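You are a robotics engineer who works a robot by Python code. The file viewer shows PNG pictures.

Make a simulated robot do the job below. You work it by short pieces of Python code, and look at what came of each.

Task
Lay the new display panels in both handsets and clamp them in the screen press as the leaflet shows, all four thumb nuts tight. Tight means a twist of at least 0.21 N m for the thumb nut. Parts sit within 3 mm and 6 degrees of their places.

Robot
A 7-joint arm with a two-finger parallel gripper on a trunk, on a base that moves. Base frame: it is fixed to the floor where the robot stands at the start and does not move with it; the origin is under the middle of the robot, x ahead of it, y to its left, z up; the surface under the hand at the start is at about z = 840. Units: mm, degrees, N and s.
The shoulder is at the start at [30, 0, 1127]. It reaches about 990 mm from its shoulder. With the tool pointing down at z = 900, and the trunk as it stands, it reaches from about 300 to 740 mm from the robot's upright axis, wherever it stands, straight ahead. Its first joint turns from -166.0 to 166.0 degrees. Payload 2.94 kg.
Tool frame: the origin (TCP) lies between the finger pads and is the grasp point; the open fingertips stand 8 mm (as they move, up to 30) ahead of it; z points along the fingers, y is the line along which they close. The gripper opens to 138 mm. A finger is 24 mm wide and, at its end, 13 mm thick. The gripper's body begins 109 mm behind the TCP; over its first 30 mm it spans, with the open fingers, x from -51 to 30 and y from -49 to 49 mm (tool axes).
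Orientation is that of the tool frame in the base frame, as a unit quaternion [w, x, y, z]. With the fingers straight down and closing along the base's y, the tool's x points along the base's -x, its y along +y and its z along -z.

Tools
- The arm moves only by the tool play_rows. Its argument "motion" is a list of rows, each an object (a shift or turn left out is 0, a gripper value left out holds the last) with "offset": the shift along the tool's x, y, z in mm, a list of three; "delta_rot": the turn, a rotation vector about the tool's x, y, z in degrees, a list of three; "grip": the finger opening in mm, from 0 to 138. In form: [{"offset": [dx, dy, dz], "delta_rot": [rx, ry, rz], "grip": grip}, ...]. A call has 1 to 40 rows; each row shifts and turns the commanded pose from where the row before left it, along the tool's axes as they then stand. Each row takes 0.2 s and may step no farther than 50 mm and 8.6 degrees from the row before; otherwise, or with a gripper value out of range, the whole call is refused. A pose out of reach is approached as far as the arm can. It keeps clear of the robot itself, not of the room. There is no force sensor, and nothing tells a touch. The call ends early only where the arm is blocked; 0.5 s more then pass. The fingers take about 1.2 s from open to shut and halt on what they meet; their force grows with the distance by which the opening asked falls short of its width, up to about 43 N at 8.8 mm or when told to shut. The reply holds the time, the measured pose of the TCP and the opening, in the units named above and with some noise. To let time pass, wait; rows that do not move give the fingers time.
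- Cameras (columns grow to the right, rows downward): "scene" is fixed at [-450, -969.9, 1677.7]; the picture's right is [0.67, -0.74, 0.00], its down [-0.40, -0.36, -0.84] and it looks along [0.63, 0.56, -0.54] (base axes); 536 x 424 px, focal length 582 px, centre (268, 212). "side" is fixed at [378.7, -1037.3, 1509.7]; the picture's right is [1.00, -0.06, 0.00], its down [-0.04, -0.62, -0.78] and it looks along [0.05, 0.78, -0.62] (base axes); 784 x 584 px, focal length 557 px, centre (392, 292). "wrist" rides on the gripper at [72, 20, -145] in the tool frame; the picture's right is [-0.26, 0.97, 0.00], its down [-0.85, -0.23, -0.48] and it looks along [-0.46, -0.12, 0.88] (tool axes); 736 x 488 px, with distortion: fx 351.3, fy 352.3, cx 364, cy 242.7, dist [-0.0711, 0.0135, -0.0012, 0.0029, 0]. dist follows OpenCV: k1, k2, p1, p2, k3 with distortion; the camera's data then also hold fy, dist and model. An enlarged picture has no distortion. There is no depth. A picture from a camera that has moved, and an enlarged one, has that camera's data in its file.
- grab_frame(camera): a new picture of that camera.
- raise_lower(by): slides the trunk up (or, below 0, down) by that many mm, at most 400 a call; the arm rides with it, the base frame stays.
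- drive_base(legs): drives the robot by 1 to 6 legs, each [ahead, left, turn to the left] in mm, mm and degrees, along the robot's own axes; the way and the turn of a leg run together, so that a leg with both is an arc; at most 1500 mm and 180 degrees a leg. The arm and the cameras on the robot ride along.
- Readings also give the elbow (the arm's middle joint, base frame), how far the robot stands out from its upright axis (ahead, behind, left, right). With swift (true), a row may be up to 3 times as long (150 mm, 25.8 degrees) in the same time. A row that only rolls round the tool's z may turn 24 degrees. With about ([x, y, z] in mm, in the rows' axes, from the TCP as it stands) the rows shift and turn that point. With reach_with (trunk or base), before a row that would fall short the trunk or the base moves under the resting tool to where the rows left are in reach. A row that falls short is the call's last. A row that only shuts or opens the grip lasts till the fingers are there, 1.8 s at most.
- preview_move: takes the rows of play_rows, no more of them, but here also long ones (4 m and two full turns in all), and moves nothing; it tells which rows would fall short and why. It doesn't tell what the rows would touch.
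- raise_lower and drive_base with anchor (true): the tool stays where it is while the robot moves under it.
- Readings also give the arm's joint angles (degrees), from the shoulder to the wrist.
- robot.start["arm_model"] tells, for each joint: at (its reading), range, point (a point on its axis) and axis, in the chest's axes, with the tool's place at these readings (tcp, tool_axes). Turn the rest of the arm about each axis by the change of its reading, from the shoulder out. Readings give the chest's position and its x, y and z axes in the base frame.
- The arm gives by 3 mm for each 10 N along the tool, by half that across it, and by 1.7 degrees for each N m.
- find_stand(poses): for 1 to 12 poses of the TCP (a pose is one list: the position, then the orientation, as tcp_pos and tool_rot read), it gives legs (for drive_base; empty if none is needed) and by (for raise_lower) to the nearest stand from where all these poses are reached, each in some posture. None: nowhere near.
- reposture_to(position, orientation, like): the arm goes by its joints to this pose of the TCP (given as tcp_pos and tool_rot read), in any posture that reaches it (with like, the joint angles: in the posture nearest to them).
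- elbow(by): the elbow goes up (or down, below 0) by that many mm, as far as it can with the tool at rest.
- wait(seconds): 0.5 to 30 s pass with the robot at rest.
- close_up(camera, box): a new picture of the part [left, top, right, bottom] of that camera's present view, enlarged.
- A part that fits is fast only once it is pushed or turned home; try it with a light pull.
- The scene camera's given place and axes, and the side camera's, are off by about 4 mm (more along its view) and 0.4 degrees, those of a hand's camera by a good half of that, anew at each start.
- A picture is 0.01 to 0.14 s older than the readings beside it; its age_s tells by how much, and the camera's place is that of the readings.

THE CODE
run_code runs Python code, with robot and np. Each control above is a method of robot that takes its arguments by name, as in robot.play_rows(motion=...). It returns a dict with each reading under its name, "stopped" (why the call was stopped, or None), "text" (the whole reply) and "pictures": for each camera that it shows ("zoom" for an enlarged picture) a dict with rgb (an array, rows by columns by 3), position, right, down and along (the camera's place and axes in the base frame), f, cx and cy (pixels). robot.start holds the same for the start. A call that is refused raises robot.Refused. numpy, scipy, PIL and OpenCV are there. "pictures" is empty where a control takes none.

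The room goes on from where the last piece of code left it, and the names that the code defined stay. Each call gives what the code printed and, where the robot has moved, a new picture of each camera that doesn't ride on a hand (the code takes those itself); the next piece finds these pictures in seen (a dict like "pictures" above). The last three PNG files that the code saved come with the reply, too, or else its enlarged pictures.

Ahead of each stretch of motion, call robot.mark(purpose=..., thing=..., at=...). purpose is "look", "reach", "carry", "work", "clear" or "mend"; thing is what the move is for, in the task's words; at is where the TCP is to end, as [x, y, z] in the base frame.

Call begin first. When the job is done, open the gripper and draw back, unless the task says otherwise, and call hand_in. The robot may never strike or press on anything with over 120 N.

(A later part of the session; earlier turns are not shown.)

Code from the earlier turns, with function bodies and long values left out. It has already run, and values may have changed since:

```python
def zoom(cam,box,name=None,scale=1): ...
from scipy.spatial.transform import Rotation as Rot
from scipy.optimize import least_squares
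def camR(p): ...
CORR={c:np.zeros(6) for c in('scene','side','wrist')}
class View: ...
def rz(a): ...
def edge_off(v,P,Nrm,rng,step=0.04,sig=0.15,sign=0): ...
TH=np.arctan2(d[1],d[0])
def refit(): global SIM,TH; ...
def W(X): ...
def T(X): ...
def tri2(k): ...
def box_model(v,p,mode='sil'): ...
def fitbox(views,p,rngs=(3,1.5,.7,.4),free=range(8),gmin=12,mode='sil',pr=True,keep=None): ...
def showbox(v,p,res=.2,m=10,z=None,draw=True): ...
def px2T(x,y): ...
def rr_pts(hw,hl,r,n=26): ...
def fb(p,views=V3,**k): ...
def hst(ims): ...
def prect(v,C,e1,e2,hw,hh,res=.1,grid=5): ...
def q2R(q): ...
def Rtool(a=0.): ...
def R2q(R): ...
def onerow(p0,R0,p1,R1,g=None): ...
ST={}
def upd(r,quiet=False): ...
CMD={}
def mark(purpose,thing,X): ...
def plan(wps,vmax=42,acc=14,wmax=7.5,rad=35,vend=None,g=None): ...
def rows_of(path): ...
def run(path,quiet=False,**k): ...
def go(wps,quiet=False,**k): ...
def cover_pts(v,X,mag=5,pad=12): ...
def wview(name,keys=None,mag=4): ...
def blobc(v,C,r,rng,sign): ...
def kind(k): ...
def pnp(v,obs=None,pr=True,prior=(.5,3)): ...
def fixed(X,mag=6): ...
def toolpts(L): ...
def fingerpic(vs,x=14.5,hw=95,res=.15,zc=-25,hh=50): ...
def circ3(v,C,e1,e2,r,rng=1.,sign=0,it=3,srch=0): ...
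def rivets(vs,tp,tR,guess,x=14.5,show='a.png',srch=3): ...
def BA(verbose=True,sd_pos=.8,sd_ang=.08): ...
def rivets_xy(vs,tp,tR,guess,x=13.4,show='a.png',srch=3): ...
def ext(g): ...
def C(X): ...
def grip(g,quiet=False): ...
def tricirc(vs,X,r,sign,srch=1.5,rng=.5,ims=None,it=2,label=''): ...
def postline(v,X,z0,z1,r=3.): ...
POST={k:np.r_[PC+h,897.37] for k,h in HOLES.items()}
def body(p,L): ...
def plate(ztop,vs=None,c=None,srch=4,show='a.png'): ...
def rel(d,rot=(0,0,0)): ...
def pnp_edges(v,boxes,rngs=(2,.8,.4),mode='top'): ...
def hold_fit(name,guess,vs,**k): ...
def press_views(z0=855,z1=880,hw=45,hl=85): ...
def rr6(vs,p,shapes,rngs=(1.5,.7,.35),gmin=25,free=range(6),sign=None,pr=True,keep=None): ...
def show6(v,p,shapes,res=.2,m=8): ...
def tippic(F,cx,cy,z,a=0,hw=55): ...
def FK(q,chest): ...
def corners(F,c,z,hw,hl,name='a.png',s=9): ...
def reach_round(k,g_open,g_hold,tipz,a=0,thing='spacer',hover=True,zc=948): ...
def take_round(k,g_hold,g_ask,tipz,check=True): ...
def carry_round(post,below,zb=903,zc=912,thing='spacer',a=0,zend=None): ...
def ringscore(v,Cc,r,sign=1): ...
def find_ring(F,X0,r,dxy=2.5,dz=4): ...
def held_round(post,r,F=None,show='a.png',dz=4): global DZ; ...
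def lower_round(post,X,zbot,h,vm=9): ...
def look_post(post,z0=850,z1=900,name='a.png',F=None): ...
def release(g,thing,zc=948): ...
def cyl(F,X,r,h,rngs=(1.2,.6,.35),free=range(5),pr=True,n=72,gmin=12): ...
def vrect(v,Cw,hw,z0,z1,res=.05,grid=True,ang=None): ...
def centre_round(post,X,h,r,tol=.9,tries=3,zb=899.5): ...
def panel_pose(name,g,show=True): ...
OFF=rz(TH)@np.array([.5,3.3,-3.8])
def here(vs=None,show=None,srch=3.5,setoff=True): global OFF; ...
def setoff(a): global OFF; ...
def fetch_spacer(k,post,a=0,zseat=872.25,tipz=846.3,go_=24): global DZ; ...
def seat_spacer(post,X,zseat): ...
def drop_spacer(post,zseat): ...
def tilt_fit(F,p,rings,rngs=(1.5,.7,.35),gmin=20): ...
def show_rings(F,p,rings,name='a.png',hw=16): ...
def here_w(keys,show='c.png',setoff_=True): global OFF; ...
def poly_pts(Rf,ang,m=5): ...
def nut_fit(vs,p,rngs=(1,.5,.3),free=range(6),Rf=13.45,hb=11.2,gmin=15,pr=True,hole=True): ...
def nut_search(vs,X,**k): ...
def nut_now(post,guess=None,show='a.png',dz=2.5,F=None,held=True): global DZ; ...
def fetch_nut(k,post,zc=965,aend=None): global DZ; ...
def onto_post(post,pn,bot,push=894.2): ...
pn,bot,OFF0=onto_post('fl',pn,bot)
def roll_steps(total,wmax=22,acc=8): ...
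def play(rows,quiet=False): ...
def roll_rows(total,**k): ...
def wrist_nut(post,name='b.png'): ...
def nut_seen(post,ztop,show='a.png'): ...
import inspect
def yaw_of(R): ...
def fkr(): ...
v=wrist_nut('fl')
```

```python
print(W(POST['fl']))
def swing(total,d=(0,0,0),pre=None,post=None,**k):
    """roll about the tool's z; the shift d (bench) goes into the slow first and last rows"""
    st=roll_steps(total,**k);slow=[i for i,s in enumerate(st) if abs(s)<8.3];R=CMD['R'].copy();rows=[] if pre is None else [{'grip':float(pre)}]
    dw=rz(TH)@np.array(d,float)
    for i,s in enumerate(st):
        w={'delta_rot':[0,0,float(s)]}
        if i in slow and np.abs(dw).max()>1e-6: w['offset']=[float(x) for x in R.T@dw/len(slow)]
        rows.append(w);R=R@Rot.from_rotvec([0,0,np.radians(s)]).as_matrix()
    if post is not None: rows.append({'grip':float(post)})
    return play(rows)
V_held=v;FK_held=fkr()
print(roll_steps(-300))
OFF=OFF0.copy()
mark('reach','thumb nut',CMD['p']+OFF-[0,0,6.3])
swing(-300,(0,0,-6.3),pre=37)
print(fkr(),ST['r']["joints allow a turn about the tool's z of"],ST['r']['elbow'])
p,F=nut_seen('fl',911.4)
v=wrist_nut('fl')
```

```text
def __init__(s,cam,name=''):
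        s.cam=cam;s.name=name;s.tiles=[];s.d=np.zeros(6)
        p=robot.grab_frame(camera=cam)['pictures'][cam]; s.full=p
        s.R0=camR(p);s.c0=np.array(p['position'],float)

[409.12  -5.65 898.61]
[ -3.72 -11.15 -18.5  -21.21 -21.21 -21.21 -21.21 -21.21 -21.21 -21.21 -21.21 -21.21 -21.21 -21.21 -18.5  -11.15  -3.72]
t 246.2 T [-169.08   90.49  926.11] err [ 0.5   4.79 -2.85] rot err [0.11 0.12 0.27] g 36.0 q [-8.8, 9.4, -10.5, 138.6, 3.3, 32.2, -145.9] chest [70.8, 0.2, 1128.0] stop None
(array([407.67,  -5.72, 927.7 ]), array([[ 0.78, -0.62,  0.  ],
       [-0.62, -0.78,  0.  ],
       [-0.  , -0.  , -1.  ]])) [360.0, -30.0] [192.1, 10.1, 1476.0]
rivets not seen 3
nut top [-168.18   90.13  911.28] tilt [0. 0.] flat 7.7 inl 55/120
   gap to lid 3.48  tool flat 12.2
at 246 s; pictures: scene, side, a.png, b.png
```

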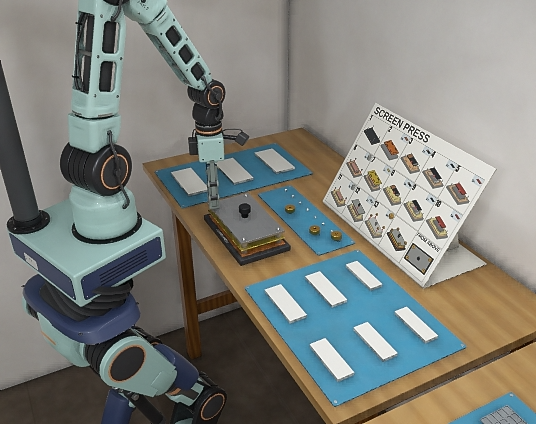

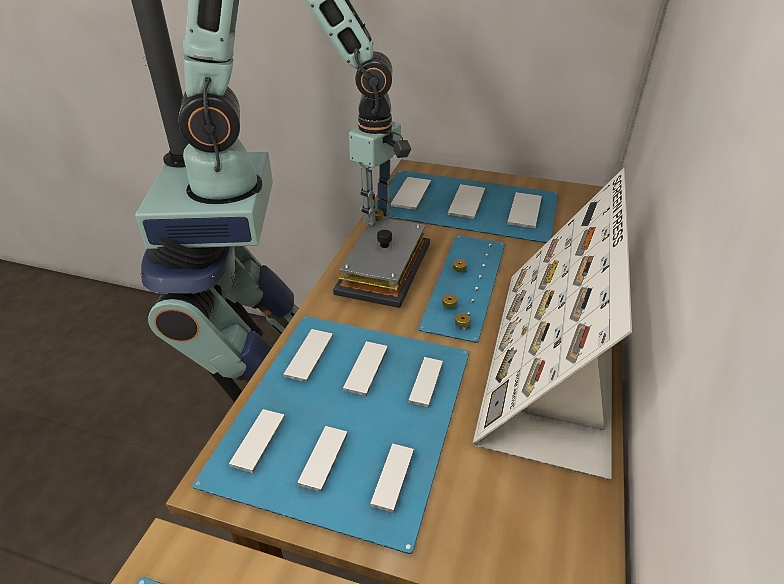

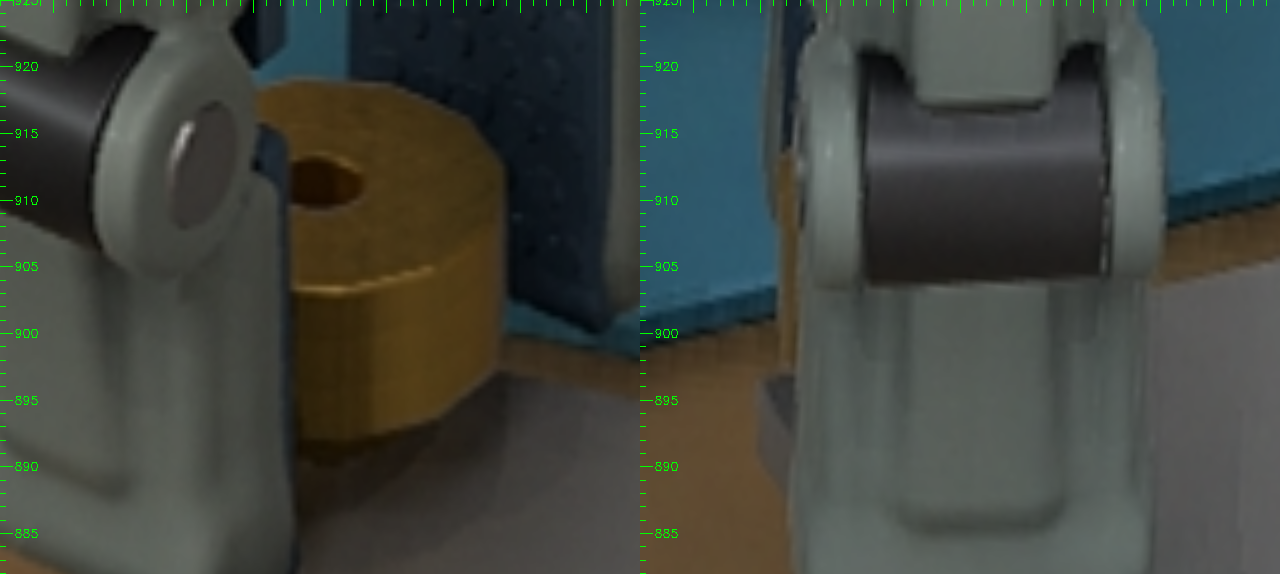

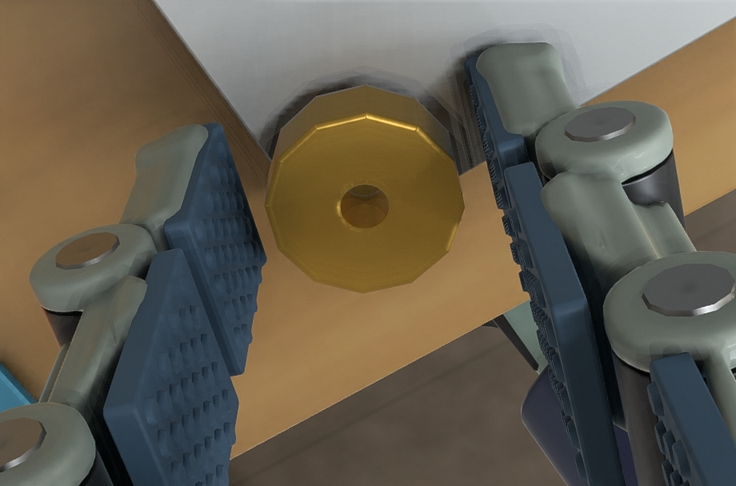

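```python
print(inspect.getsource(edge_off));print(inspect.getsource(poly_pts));print(CORR['wrist'])
Rs=[];cs=[]
for i in range(12):
    r=robot.grab_frame(camera='wrist');pp=r['pictures']['wrist'];Rt=q2R(r['tool_rot']);Rs.append(camR(pp)@Rt);cs.append(Rt.T@(np.array(pp['position'])-r['tcp_pos']))
RCT=Rot.from_matrix(Rs).mean().as_matrix();CT=np.mean(cs,0);print(RCT,CT,np.std(cs,0))
def wnut(v,ztool,pr=True,free=(0,1,2,5),name=None):
    """nut's top centre and flat angle in the tool frame, from a wrist view"""
    Rt=v.R0.T@RCT;pt=v.c0-Rt@CT;at=np.degrees(np.arctan2(*(rz(TH).T@Rt[:,1])[1::-1]));best=None
    for dx in(-1.5,0,1.5):
        for dy in(-1.5,0,1.5):
            for da in(0,-10,10):
                p,q=nut_fit([v],[*T(pt+Rt@[dx,dy,ztool]),0,0,at+da],free=[0,1,5],rngs=(1.2,.5),pr=False,hole=False,hb=0,gmin=8)
                if best is None or q>best[1]: best=(p,q)
    p,q=nut_fit([v],best[0],free=list(free),rngs=(.35,.25),pr=False,hole=False,hb=0,gmin=8)
    o=Rt.T@(W(p[:3])-pt);da=(p[5]-at+15)%30-15
    if pr: print('nut in tool',o,'flat-tool %.2f (+ = nut lags when tightening)'%da,'inl',q)
    return o,da
wnut(V_held,20.8);wnut(V_held,20.8,free=(0,1,5));wnut(v,16);wnut(v,16,free=(0,1,5))
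```

```text
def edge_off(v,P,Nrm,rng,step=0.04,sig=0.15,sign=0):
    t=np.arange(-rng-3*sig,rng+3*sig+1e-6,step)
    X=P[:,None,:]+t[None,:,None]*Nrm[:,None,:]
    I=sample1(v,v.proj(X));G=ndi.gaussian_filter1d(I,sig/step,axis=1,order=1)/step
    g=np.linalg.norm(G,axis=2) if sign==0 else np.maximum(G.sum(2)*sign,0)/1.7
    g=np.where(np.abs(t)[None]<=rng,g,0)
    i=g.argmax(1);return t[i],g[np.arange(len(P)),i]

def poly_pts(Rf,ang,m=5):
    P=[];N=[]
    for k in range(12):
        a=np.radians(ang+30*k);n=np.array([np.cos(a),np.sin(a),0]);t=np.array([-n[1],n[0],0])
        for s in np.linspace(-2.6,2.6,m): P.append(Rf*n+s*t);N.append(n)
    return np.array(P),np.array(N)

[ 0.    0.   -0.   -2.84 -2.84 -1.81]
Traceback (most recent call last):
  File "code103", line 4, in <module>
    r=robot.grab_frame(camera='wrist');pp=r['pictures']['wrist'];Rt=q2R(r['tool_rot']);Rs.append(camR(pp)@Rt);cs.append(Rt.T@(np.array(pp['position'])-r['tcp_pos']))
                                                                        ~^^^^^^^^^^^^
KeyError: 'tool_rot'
at 246 s; pictures: none, as the robot has not moved
```

```python
Rs=[];cs=[];pF,RF=fkr()
for i in range(12):
    pp=robot.grab_frame(camera='wrist')['pictures']['wrist'];Rs.append(camR(pp)@RF);cs.append(RF.T@(np.array(pp['position'])-pF))
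RCT=Rot.from_matrix(Rs).mean().as_matrix();print(RCT,np.mean(cs,0),np.std(cs,0));CT=np.array([72.,20,-145])
def wnut(v,ztool,pr=True,free=(0,1,2,5),name=None):
    """nut's top centre and flat angle in the tool frame, from a wrist view"""
    Rt=v.R0.T@RCT;pt=v.c0-Rt@CT;at=np.degrees(np.arctan2(*(rz(TH).T@Rt[:,1])[1::-1]));best=None
    for dx in(-1.5,0,1.5):
        for dy in(-1.5,0,1.5):
            for da in(0,-10,10):
                p,q=nut_fit([v],[*T(pt+Rt@[dx,dy,ztool]),0,0,at+da],free=[0,1,5],rngs=(1.2,.5),pr=False,hole=False,hb=0,gmin=8)
                if best is None or q>best[1]: best=(p,q)
    p,q=nut_fit([v],best[0],free=list(free),rngs=(.35,.25),pr=False,hole=False,hb=0,gmin=8)
    o=Rt.T@(W(p[:3])-pt);da=(p[5]-at+15)%30-15
    if pr: print('nut in tool',o,'flat-tool %.2f (+ = nut lags when tightening)'%da,'inl',q)
    return o,da
wnut(V_held,20.8);wnut(V_held,20.8,free=(0,1,5));wnut(v,16);wnut(v,16,free=(0,1,5))
```

```text
[[-0.26  0.97  0.  ]
 [-0.85 -0.23 -0.48]
 [-0.46 -0.13  0.88]] [  73.53   17.75 -144.65] [0. 0. 0.]
nut in tool [-1.51  0.12 24.08] flat-tool -0.36 (+ = nut lags when tightening) inl 58
nut in tool [-0.25  0.57 20.79] flat-tool -0.41 (+ = nut lags when tightening) inl 31
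nut in tool [-0.15  0.66 16.57] flat-tool -0.52 (+ = nut lags when tightening) inl 49
nut in tool [ 0.09  0.71 16.  ] flat-tool -0.28 (+ = nut lags when tightening) inl 51
at 246 s; pictures: none, as the robot has not moved
```

```python
def yawlag():
    R=fkr()[1];return np.degrees(Rot.from_matrix(CMD['R'].T@R).as_rotvec())[2]
mark('work','thumb nut',CMD['p']+OFF-[0,0,.8])
swing(300,(0,0,-.8),pre=21)
print(fkr()[0],'yaw got-asked %.2f'%yawlag())
p,F=nut_seen('fl',910.5)
v=wrist_nut('fl');wnut(v,16,free=(0,1,5))
```

```text
t 250.6 T [-168.99   89.67  925.41] err [ 0.59  3.97 -2.75] rot err [-0.16  0.04 -0.44] g 26.7 q [-59.2, 20.4, -66.2, 138.7, 31.7, 37.2, 127.4] chest [71.3, 0.1, 1127.7] stop None
[407.3   -6.13 926.94] yaw got-asked 0.54
rivets not seen 4
nut top [-168.18   90.13  910.52] tilt [0. 0.] flat 11.4 inl 57/129
   gap to lid 2.72  tool flat 11.5
nut in tool [ 0.3   0.78 15.99] flat-tool -0.76 (+ = nut lags when tightening) inl 36
at 251 s; pictures: scene, side, a.png, b.png
```

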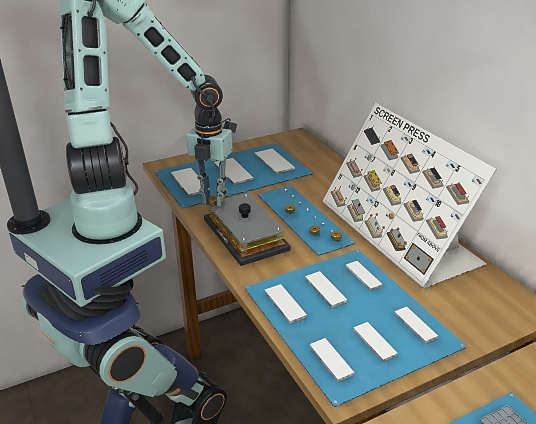

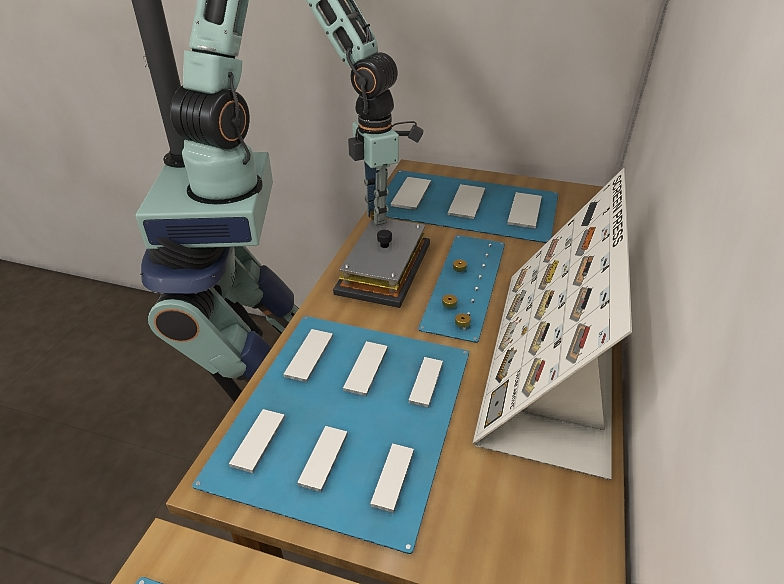

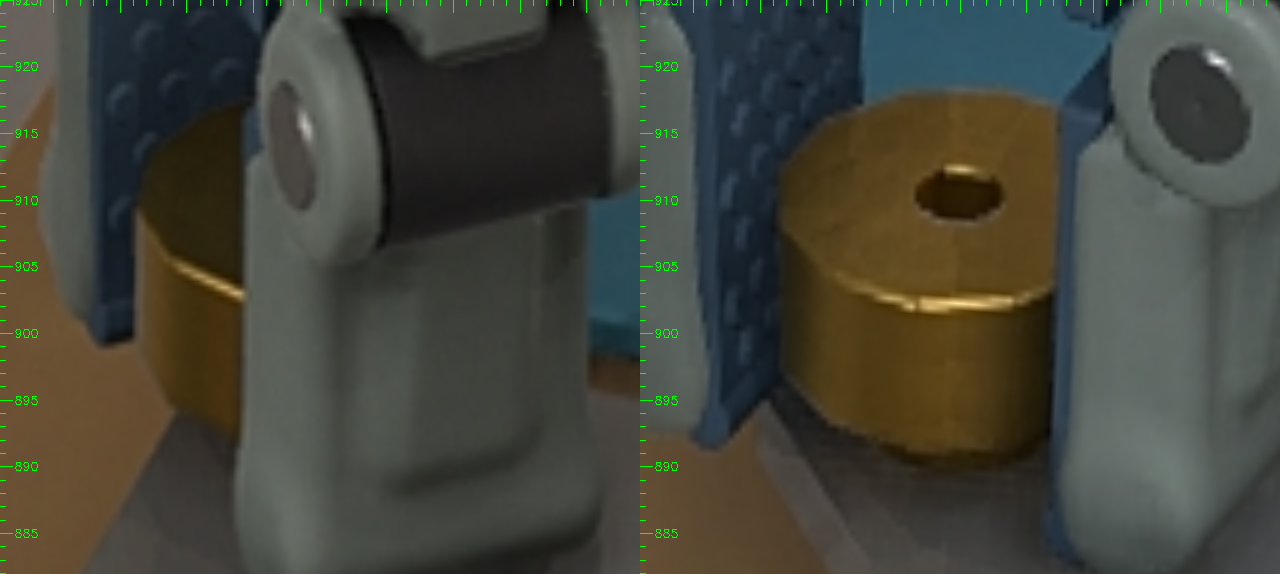

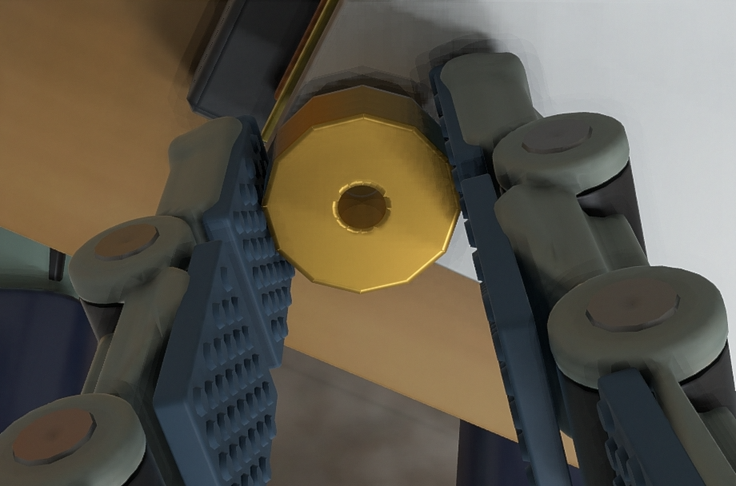

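```python
def stroke(post,ang,back=300,g=23,d=(0,0,0),zexp=None,look=True):
    """open, wind back, grip, turn"""
    mark('work','thumb nut',CMD['p']+OFF)
    if back: swing(-back,d,pre=37)
    swing(ang,(0,0,-ang/360*.5),pre=g)
    print(fkr()[0],'yaw got-asked %.2f'%yawlag())
    if look:
        p,F=nut_seen(post,zexp);v=wrist_nut(post);wnut(v,fkr()[0][2]-.5-p[2],free=(0,1,5));return p
p=stroke('fl',300,zexp=909.7)
if abs(p[2]-909.7)<.2: p=stroke('fl',300,zexp=908.85)
```

```text
t 254.8 T [-169.42   89.4   926.31] err [ 0.16  3.7  -1.85] rot err [-0.    0.11 -0.09] g 37.1 q [-6.9, 9.4, -8.3, 138.4, 2.5, 32.5, -144.8] chest [70.9, 0.2, 1127.3] stop None
t 259.3 T [-169.02   88.91  923.8 ] err [ 0.56  3.21 -3.93] rot err [-0.28  0.23 -0.32] g 27.2 q [-58.1, 20.2, -64.9, 138.3, 31.0, 37.2, 128.0] chest [71.0, -0.8, 1127.1] stop None
[408.73  -6.56 926.24] yaw got-asked 0.33
rivets not seen 4
nut top [-168.18   90.13  909.62] tilt [0. 0.] flat 10.1 inl 65/118
   gap to lid 1.82  tool flat 11.6
nut in tool [ 0.86 -0.08 16.12] flat-tool -1.28 (+ = nut lags when tightening) inl 32
t 263.7 T [-169.99   90.04  925.41] err [-0.4   4.35 -2.33] rot err [ 0.12 -0.11  0.16] g 37.3 q [-7.1, 9.3, -8.6, 138.6, 2.6, 32.0, -145.1] chest [71.4, -0.6, 1127.4] stop None
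t 268.7 T [-168.98   89.35  925.01] err [ 0.6   3.66 -2.32] rot err [ 0.16 -0.04 -0.1 ] g 27.1 q [-57.2, 18.9, -63.7, 138.7, 29.5, 36.3, 129.1] chest [70.6, -0.1, 1127.1] stop None
[407.37  -5.97 926.57] yaw got-asked 0.12
rivets not seen 4
nut top [-168.18   90.13  908.81] tilt [0. 0.] flat 9.9 inl 58/122
   gap to lid 1.01  tool flat 11.8
nut in tool [-0.34  0.71 17.26] flat-tool -0.48 (+ = nut lags when tightening) inl 36
at 269 s; pictures: scene, side, a.png, b.png
```

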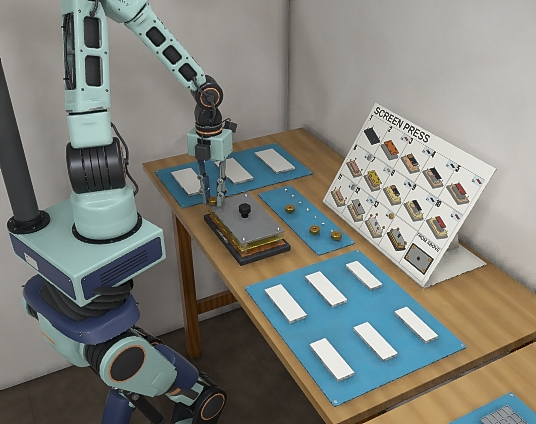

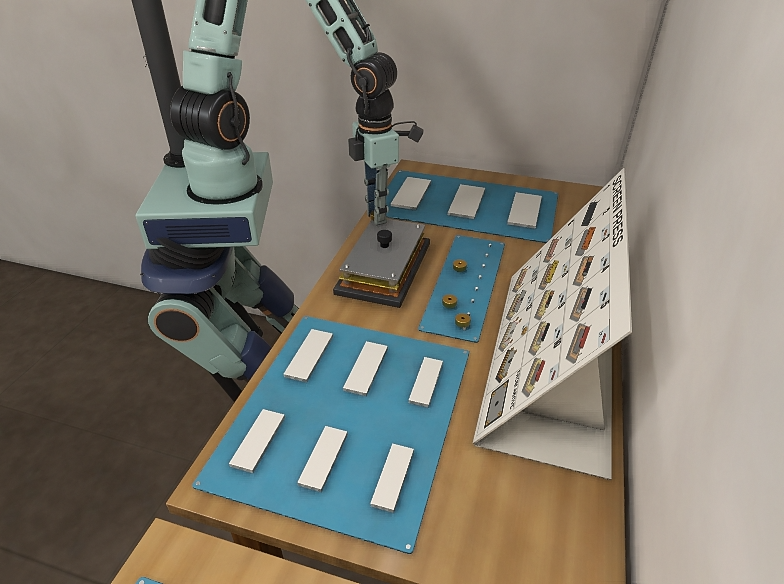

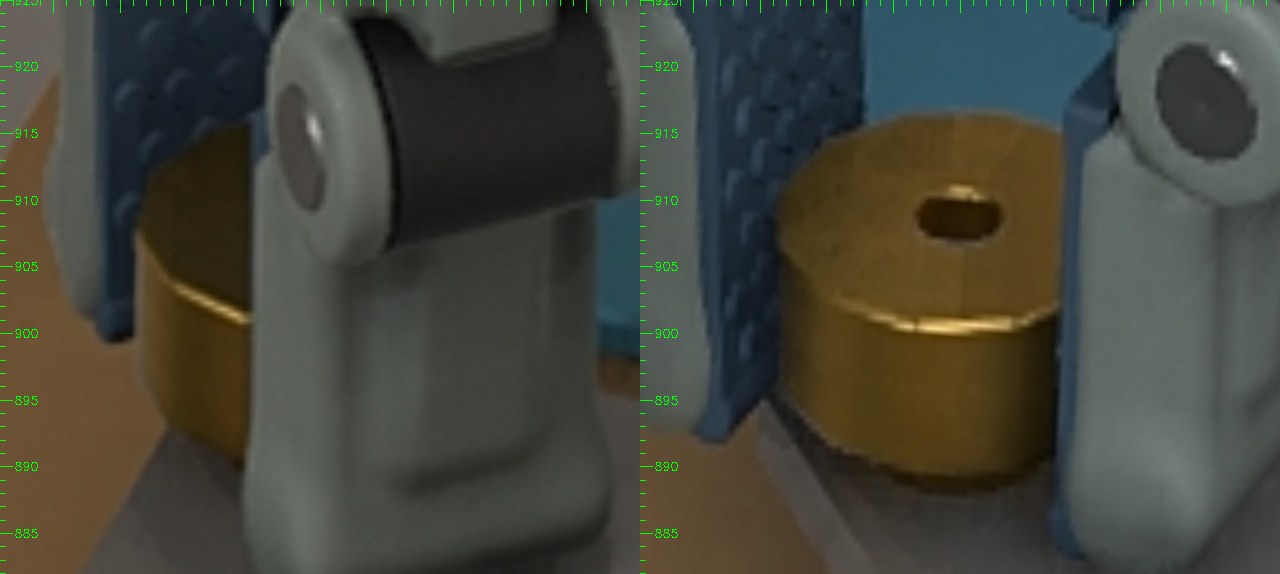

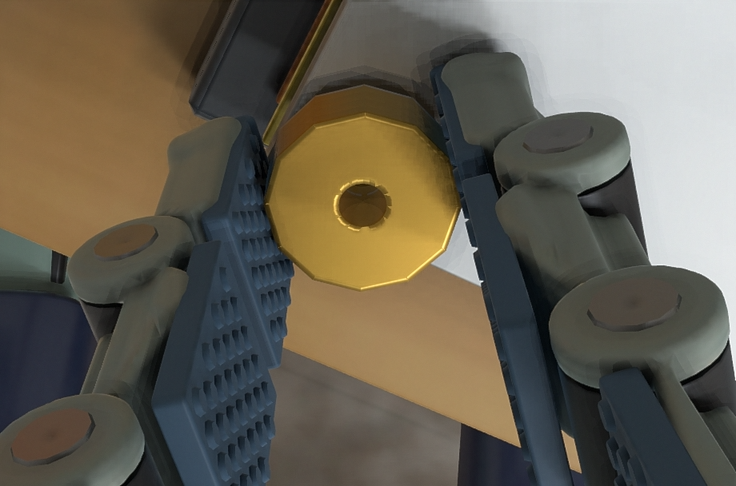

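```python
zoom('scene',[375,195,455,290],'a.png',1)
zoom('side',[470,300,600,445],'b.png',1)
```

```text
at 269 s; pictures: a.png, b.png
```

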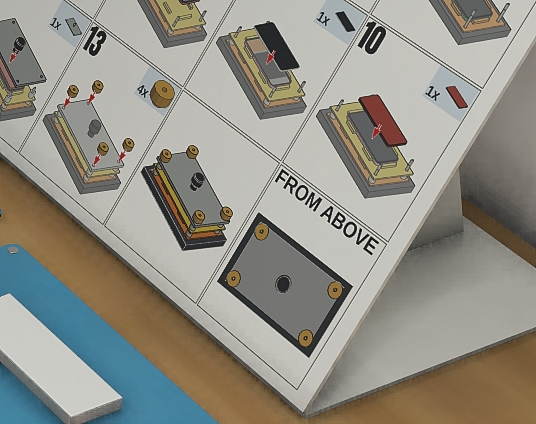

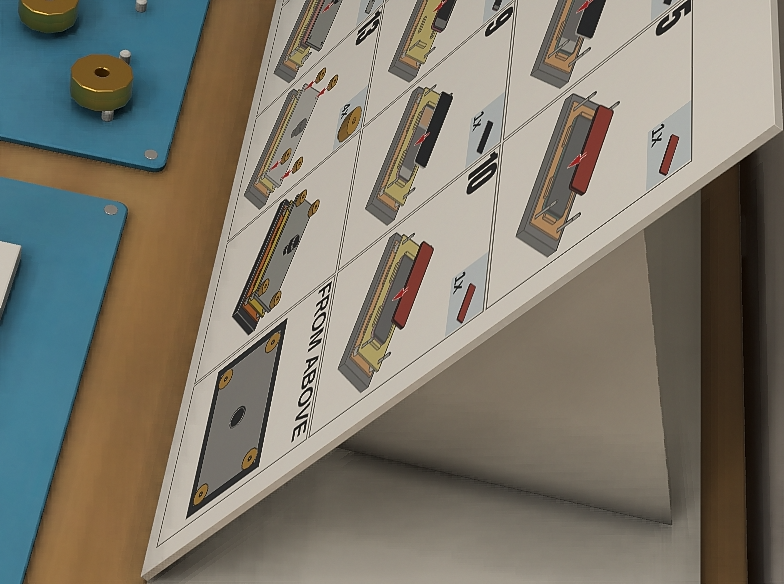

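```python
p=stroke('fl',300,g=23.5,zexp=908.0)
```

```text
t 273.5 T [-169.43   88.    925.11] err [ 0.15  2.31 -2.22] rot err [ 0.12 -0.11  0.16] g 37.1 q [-6.7, 9.3, -8.3, 138.7, 2.5, 31.9, -145.1] chest [70.1, 0.1, 1127.5] stop None
t 277.7 T [-168.61   88.95  924.4 ] err [ 0.97  3.26 -2.5 ] rot err [-0.1  -0.06 -0.21] g 27.2 q [-58.6, 20.3, -65.3, 138.7, 31.3, 36.9, 127.6] chest [70.1, -0.3, 1127.5] stop None
[405.98  -6.08 925.56] yaw got-asked 0.17
rivets not seen 4
nut top [-168.18   90.13  907.93] tilt [0. 0.] flat 9.1 inl 62/122
   gap to lid 0.13  tool flat 11.7
nut in tool [ 1.12 -0.03 17.13] flat-tool -0.58 (+ = nut lags when tightening) inl 36
at 278 s; pictures: scene, side, a.png, b.png
```

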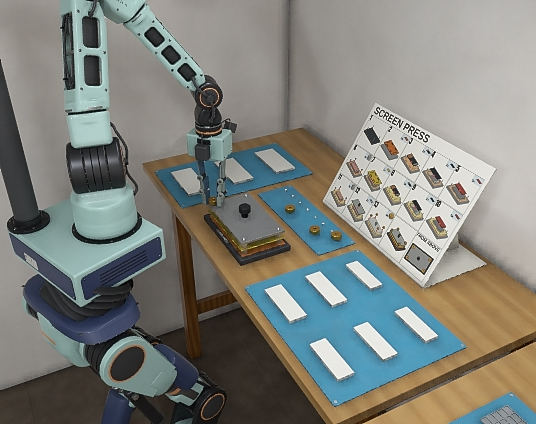

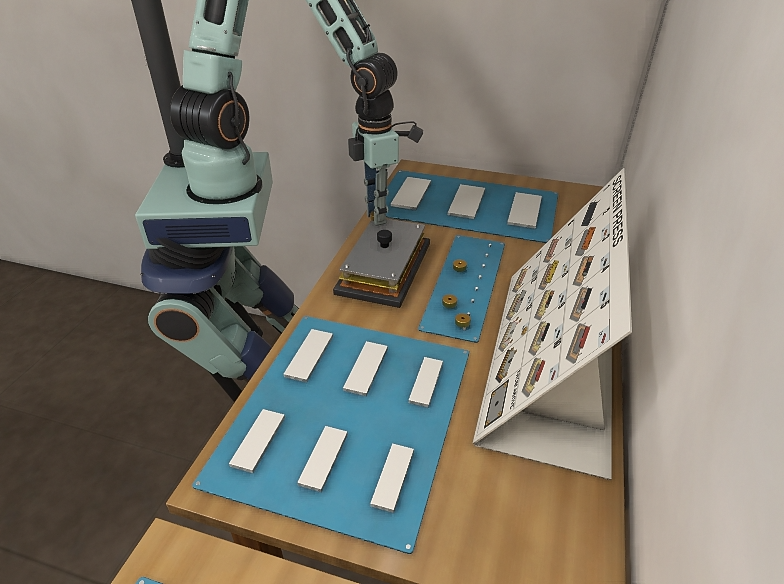

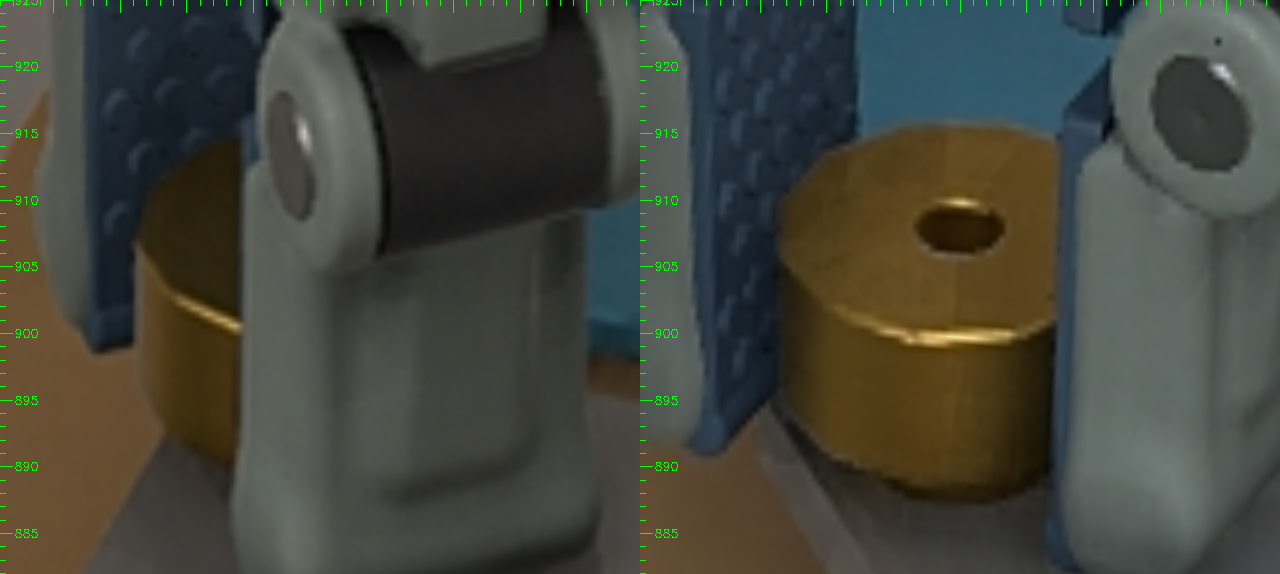

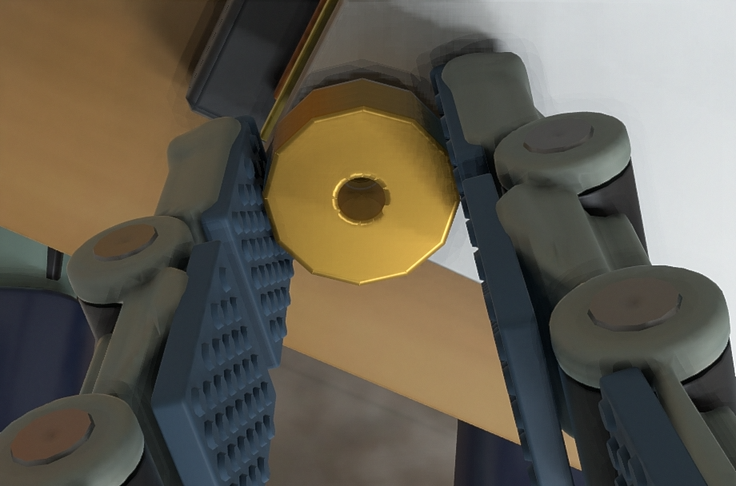

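```python
mark('work','thumb nut',CMD['p']+OFF)
swing(-240,(.9,.4,-.4),pre=37)
LOG=[]
def feel(post,tot,wr=True):
    q=np.array(ST['r']['joint angles']);yl=yawlag();da=np.nan
    if wr:
        v=wrist_nut(post);o,da=wnut(v,fkr()[0][2]-.5-907.8,free=(0,1,5),pr=False)
    LOG.append((tot,yl,da,ST['g'],*q));print('turned %5.1f  yaw got-asked %.2f  q7-turn %.1f  nut-tool %.2f  g %.1f'%(tot,yl,q[6]-tot,da,ST['g']),q,o if wr else '')
    return yl,da
feel('fl',0)
p,F=nut_seen('fl',907.9)
tot=0
swing(20,pre=23.5,wmax=8,acc=4);tot+=20;feel('fl',tot)
```

```text
t 281.3 T [-167.57   89.88  924.2 ] err [ 1.11  3.78 -2.3 ] rot err [ 0.36 -0.06  0.1 ] g 37.1 q [-15.4, 10.0, -17.7, 138.5, 6.2, 32.0, -88.7] chest [70.1, 0.0, 1127.2] stop None
turned   0.0  yaw got-asked -0.08  q7-turn -88.7  nut-tool -1.30  g 37.1 [-15.4  10.  -17.7 138.5   6.2  32.  -88.7] [ 0.27  1.21 17.35]
seen TCP [-167.21   90.72  922.97] tip z 892.98 seen-cmd [ 1.47  4.63 -3.53] half gap 33.58 n 8 res 0.15
nut top [-168.18   90.13  908.01] tilt [0. 0.] flat 11.6 inl 104/181
   gap to lid 0.21  tool flat 12.0
t 283.0 T [-169.09   89.95  925.31] err [-0.41  3.85 -1.2 ] rot err [0.   0.   0.45] g 27.3 q [-18.2, 10.2, -20.4, 138.5, 6.6, 32.2, -69.2] chest [71.3, 1.6, 1128.1] stop None
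turned  20.0  yaw got-asked -0.38  q7-turn -89.2  nut-tool 2.88  g 27.3 [-18.2  10.2 -20.4 138.5   6.6  32.2 -69.2] [ 0.08  0.28 18.03]
at 283 s; pictures: scene, side, a.png, b.png
```

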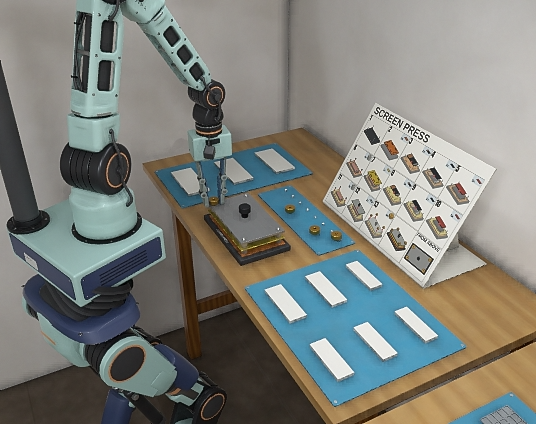

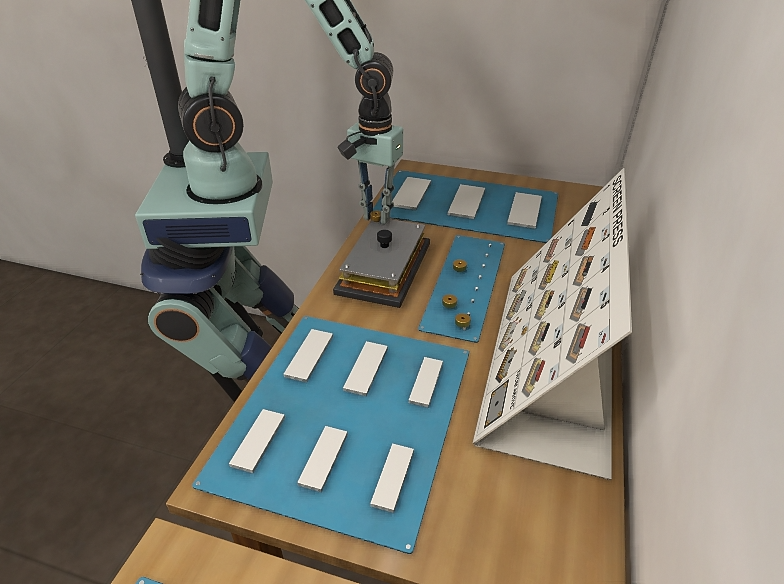

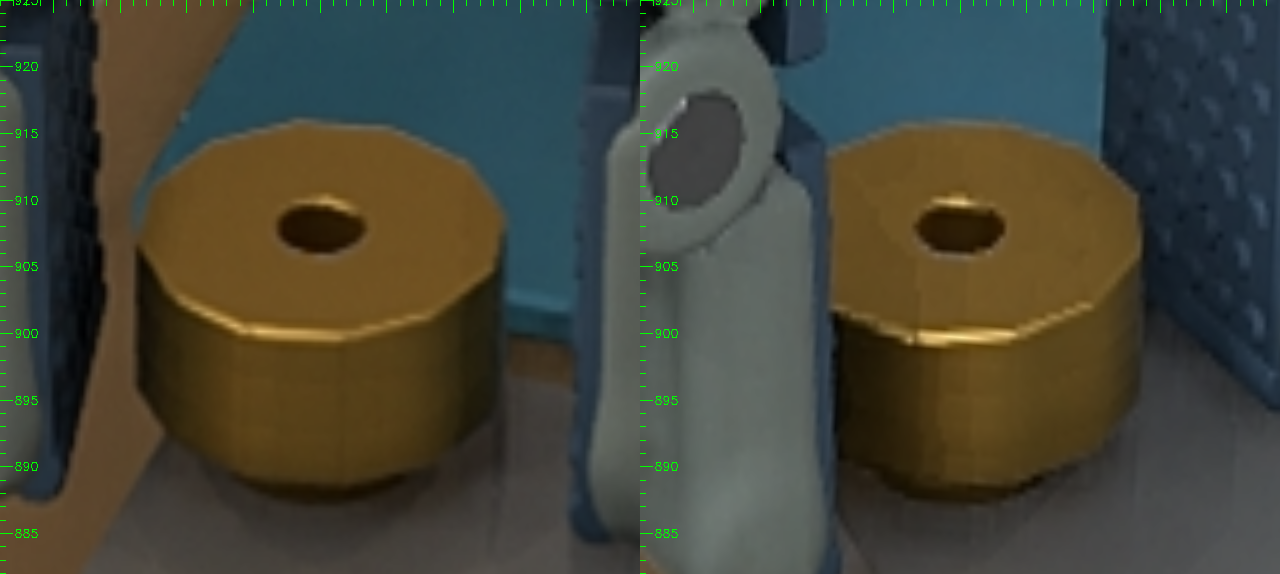

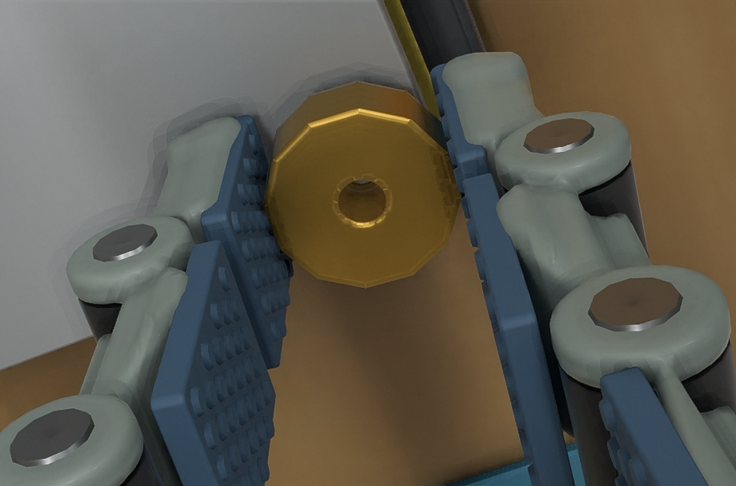

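```python
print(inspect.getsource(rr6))
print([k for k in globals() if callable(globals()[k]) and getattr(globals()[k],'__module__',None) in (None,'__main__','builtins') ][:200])
p,F=nut_seen('fl',907.9)
print('cmd yaw',yaw_of(CMD['R']),'FK yaw',yaw_of(fkr()[1]),'read',yaw_of(ST['R']))
```

```text
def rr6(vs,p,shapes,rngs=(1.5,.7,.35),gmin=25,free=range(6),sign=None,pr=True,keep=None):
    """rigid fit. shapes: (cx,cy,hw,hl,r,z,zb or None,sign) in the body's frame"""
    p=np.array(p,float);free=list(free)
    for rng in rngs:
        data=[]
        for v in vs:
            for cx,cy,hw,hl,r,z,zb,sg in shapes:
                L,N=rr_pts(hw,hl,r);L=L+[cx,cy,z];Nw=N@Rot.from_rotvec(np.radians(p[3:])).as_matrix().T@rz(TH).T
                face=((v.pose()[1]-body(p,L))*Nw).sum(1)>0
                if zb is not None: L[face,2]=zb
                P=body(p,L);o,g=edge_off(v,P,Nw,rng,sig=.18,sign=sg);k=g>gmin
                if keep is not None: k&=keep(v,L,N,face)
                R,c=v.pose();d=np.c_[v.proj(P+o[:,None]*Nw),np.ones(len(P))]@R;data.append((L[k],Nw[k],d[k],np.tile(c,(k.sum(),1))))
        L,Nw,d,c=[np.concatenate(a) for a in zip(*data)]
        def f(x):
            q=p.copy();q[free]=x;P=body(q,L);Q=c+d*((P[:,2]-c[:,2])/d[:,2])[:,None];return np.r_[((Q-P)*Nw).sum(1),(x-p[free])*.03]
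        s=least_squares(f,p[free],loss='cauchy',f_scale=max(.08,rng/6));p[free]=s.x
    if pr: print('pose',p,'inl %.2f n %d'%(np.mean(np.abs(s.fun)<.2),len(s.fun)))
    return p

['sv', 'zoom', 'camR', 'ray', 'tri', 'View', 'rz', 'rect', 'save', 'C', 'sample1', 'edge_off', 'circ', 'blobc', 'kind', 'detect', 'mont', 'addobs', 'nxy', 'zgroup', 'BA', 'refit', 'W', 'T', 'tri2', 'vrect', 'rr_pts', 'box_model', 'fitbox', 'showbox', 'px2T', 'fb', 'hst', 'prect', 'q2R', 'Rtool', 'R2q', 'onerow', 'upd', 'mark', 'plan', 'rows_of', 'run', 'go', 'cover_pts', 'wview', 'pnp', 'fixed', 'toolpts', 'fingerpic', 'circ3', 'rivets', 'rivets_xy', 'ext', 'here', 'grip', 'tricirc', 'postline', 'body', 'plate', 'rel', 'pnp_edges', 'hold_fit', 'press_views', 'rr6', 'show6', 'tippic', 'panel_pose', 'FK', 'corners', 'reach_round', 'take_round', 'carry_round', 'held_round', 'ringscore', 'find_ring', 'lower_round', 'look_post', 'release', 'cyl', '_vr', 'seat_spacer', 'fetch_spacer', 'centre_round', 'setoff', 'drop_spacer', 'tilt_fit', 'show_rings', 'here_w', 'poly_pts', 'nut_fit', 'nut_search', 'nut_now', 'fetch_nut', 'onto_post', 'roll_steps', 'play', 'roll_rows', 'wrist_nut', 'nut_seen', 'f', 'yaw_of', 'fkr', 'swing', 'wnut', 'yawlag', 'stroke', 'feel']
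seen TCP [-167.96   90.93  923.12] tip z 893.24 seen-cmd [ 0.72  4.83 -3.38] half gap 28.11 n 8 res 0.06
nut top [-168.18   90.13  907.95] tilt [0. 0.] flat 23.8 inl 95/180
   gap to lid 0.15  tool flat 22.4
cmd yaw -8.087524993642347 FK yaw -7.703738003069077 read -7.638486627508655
at 283 s; pictures: a.png
```

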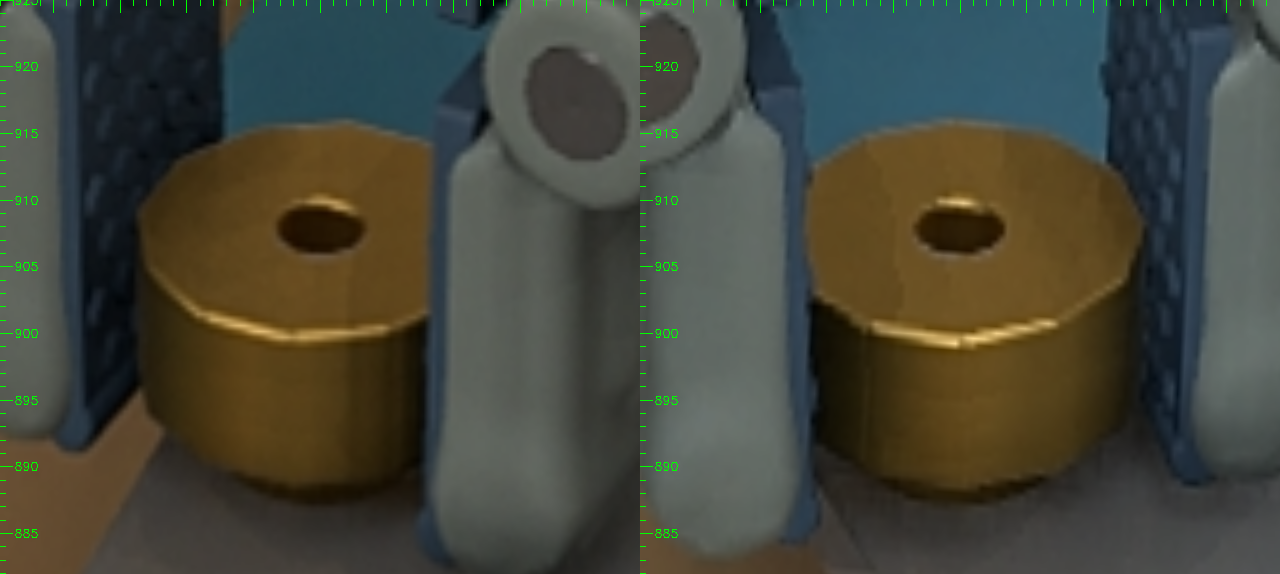

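```python
def ryaw(vs,pr=True):
    g=ST['g'];y=g/2+14.7;z=ext(g)-37.4;tp=CMD['p']+OFF;tR=CMD['R'];obs=[]
    for s,lo in((1,0),(-1,0),(1,1),(-1,1)):
        for v in vs:
            d=v.pose()[1]-tp;cs=d@tR[:,0]/np.linalg.norm(d)
            if abs(cs)<.25: continue
            x=13.4*np.sign(cs)
            Cc,r,q,gr=circ3(v,tp+tR@[x,s*(y-lo),z-40+40*lo],-tR[:,1],-tR[:,2],4.1,.6,sign=1,srch=2.5)
            if q>.58 and gr>25 and abs(r-4.08)<.22: obs.append((x,s,lo,*v.ray(v.proj(Cc))))
    if len(obs)<5: print('few rivets',len(obs));return None
    out=[]
    def f(p):
        R=tR@Rot.from_rotvec(np.radians(p[3:6])).as_matrix()
        return np.r_[np.concatenate([np.cross(tp+p[:3]+R@[x,s*(y-lo+p[6+lo]),z-40+40*lo]-o,d) for x,s,lo,o,d in obs]),p[3:5]*.03,p[6:]*.03]
    s=least_squares(f,np.zeros(8),loss='cauchy',f_scale=.15)
    if pr: print('rivets: rot got-asked',s.x[3:6],'gap',s.x[6:],'n',len(obs),'res %.2f'%np.abs(s.fun).max())
    return s.x[5]
def pviews(post):
    P=POST[post];return fixed(W([[P[0]+a,P[1]+b,z] for a in(-42,42) for b in(-30,30) for z in(888,972)]))
for i in range(4): ryaw(pviews('fl'))
for i in range(3): wnut(wrist_nut('fl',None),16.5,free=(0,1,5))
```

```text
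rivets: rot got-asked [-0.06  0.1  -0.67] gap [-0.24 -0.25] n 8 res 0.03
rivets: rot got-asked [-0.06  0.09 -0.67] gap [-0.25 -0.25] n 8 res 0.03
rivets: rot got-asked [-0.06  0.1  -0.66] gap [-0.24 -0.25] n 8 res 0.03
rivets: rot got-asked [-0.06  0.1  -0.66] gap [-0.25 -0.25] n 8 res 0.03
nut in tool [ 0.93  0.42 16.5 ] flat-tool 2.57 (+ = nut lags when tightening) inl 55
nut in tool [ 0.93  0.42 16.5 ] flat-tool 2.37 (+ = nut lags when tightening) inl 56
nut in tool [ 0.93  0.42 16.5 ] flat-tool 2.53 (+ = nut lags when tightening) inl 56
at 283 s; pictures: 1235_zoom.png, 1237_zoom.png, 1239_zoom.png
```

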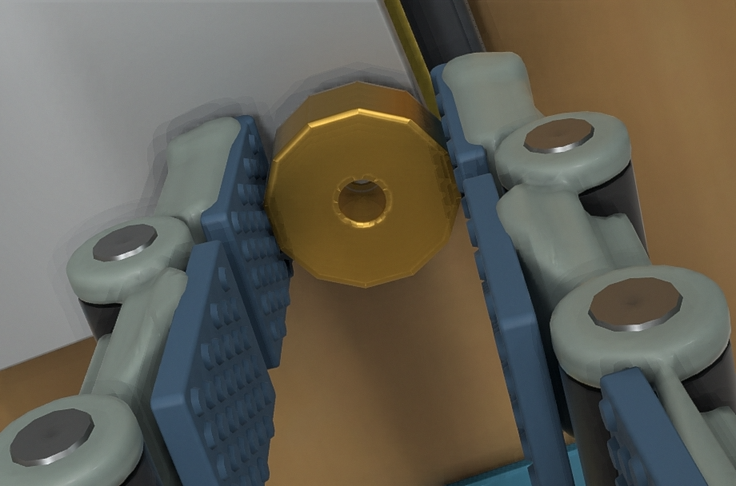

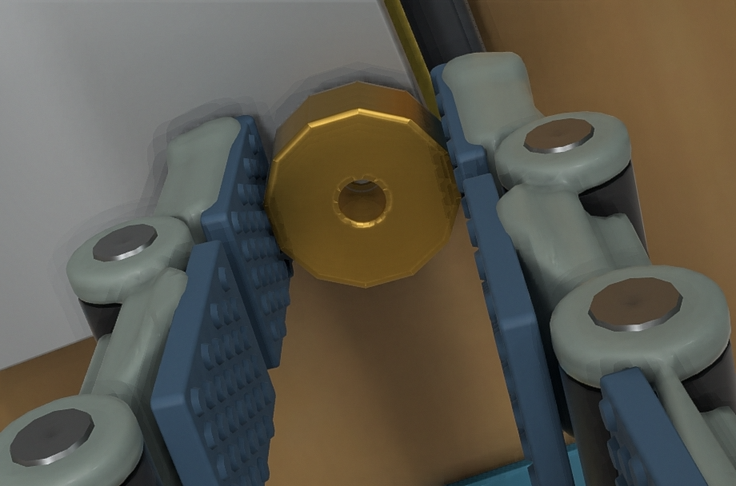

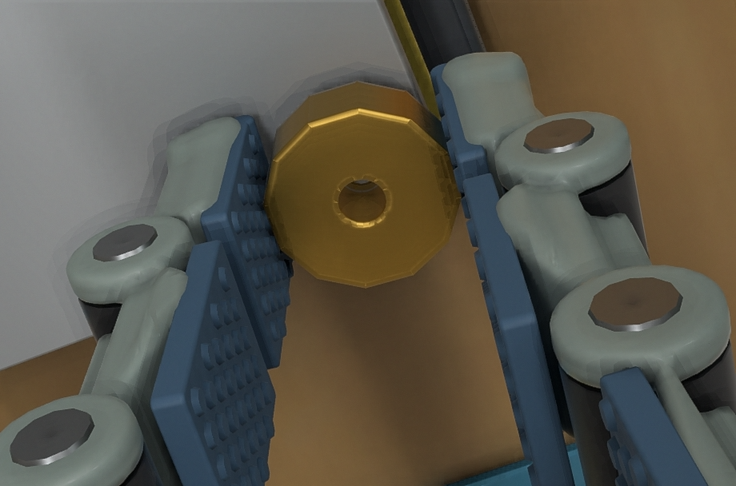

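```python
swing(10,pre=20,wmax=5,acc=3);tot+=10;feel('fl',tot);p,F=nut_seen('fl',907.9);ryaw(F)
```

```text
t 284.5 T [-169.09   89.95  925.31] err [-0.41  3.85 -1.2 ] rot err [-0.16 -0.    0.55] g 27.3 q [-19.5, 10.2, -21.7, 138.5, 7.0, 32.2, -59.7] chest [71.4, 1.5, 1128.1] stop None
turned  30.0  yaw got-asked -0.57  q7-turn -89.7  nut-tool 2.12  g 27.3 [-19.5  10.2 -21.7 138.5   7.   32.2 -59.7] [-0.18  0.17 18.45]
seen TCP [-167.93   90.71  923.11] tip z 893.23 seen-cmd [ 0.74  4.62 -3.39] half gap 27.94 n 8 res 0.06
nut top [-168.18   90.13  907.89] tilt [0. 0.] flat 13.8 inl 100/176
   gap to lid 0.09  tool flat 12.5
rivets: rot got-asked [-0.02  0.03 -0.73] gap [-0.44 -0.44] n 8 res 0.06
at 284 s; pictures: scene, side, b.png, a.png
```

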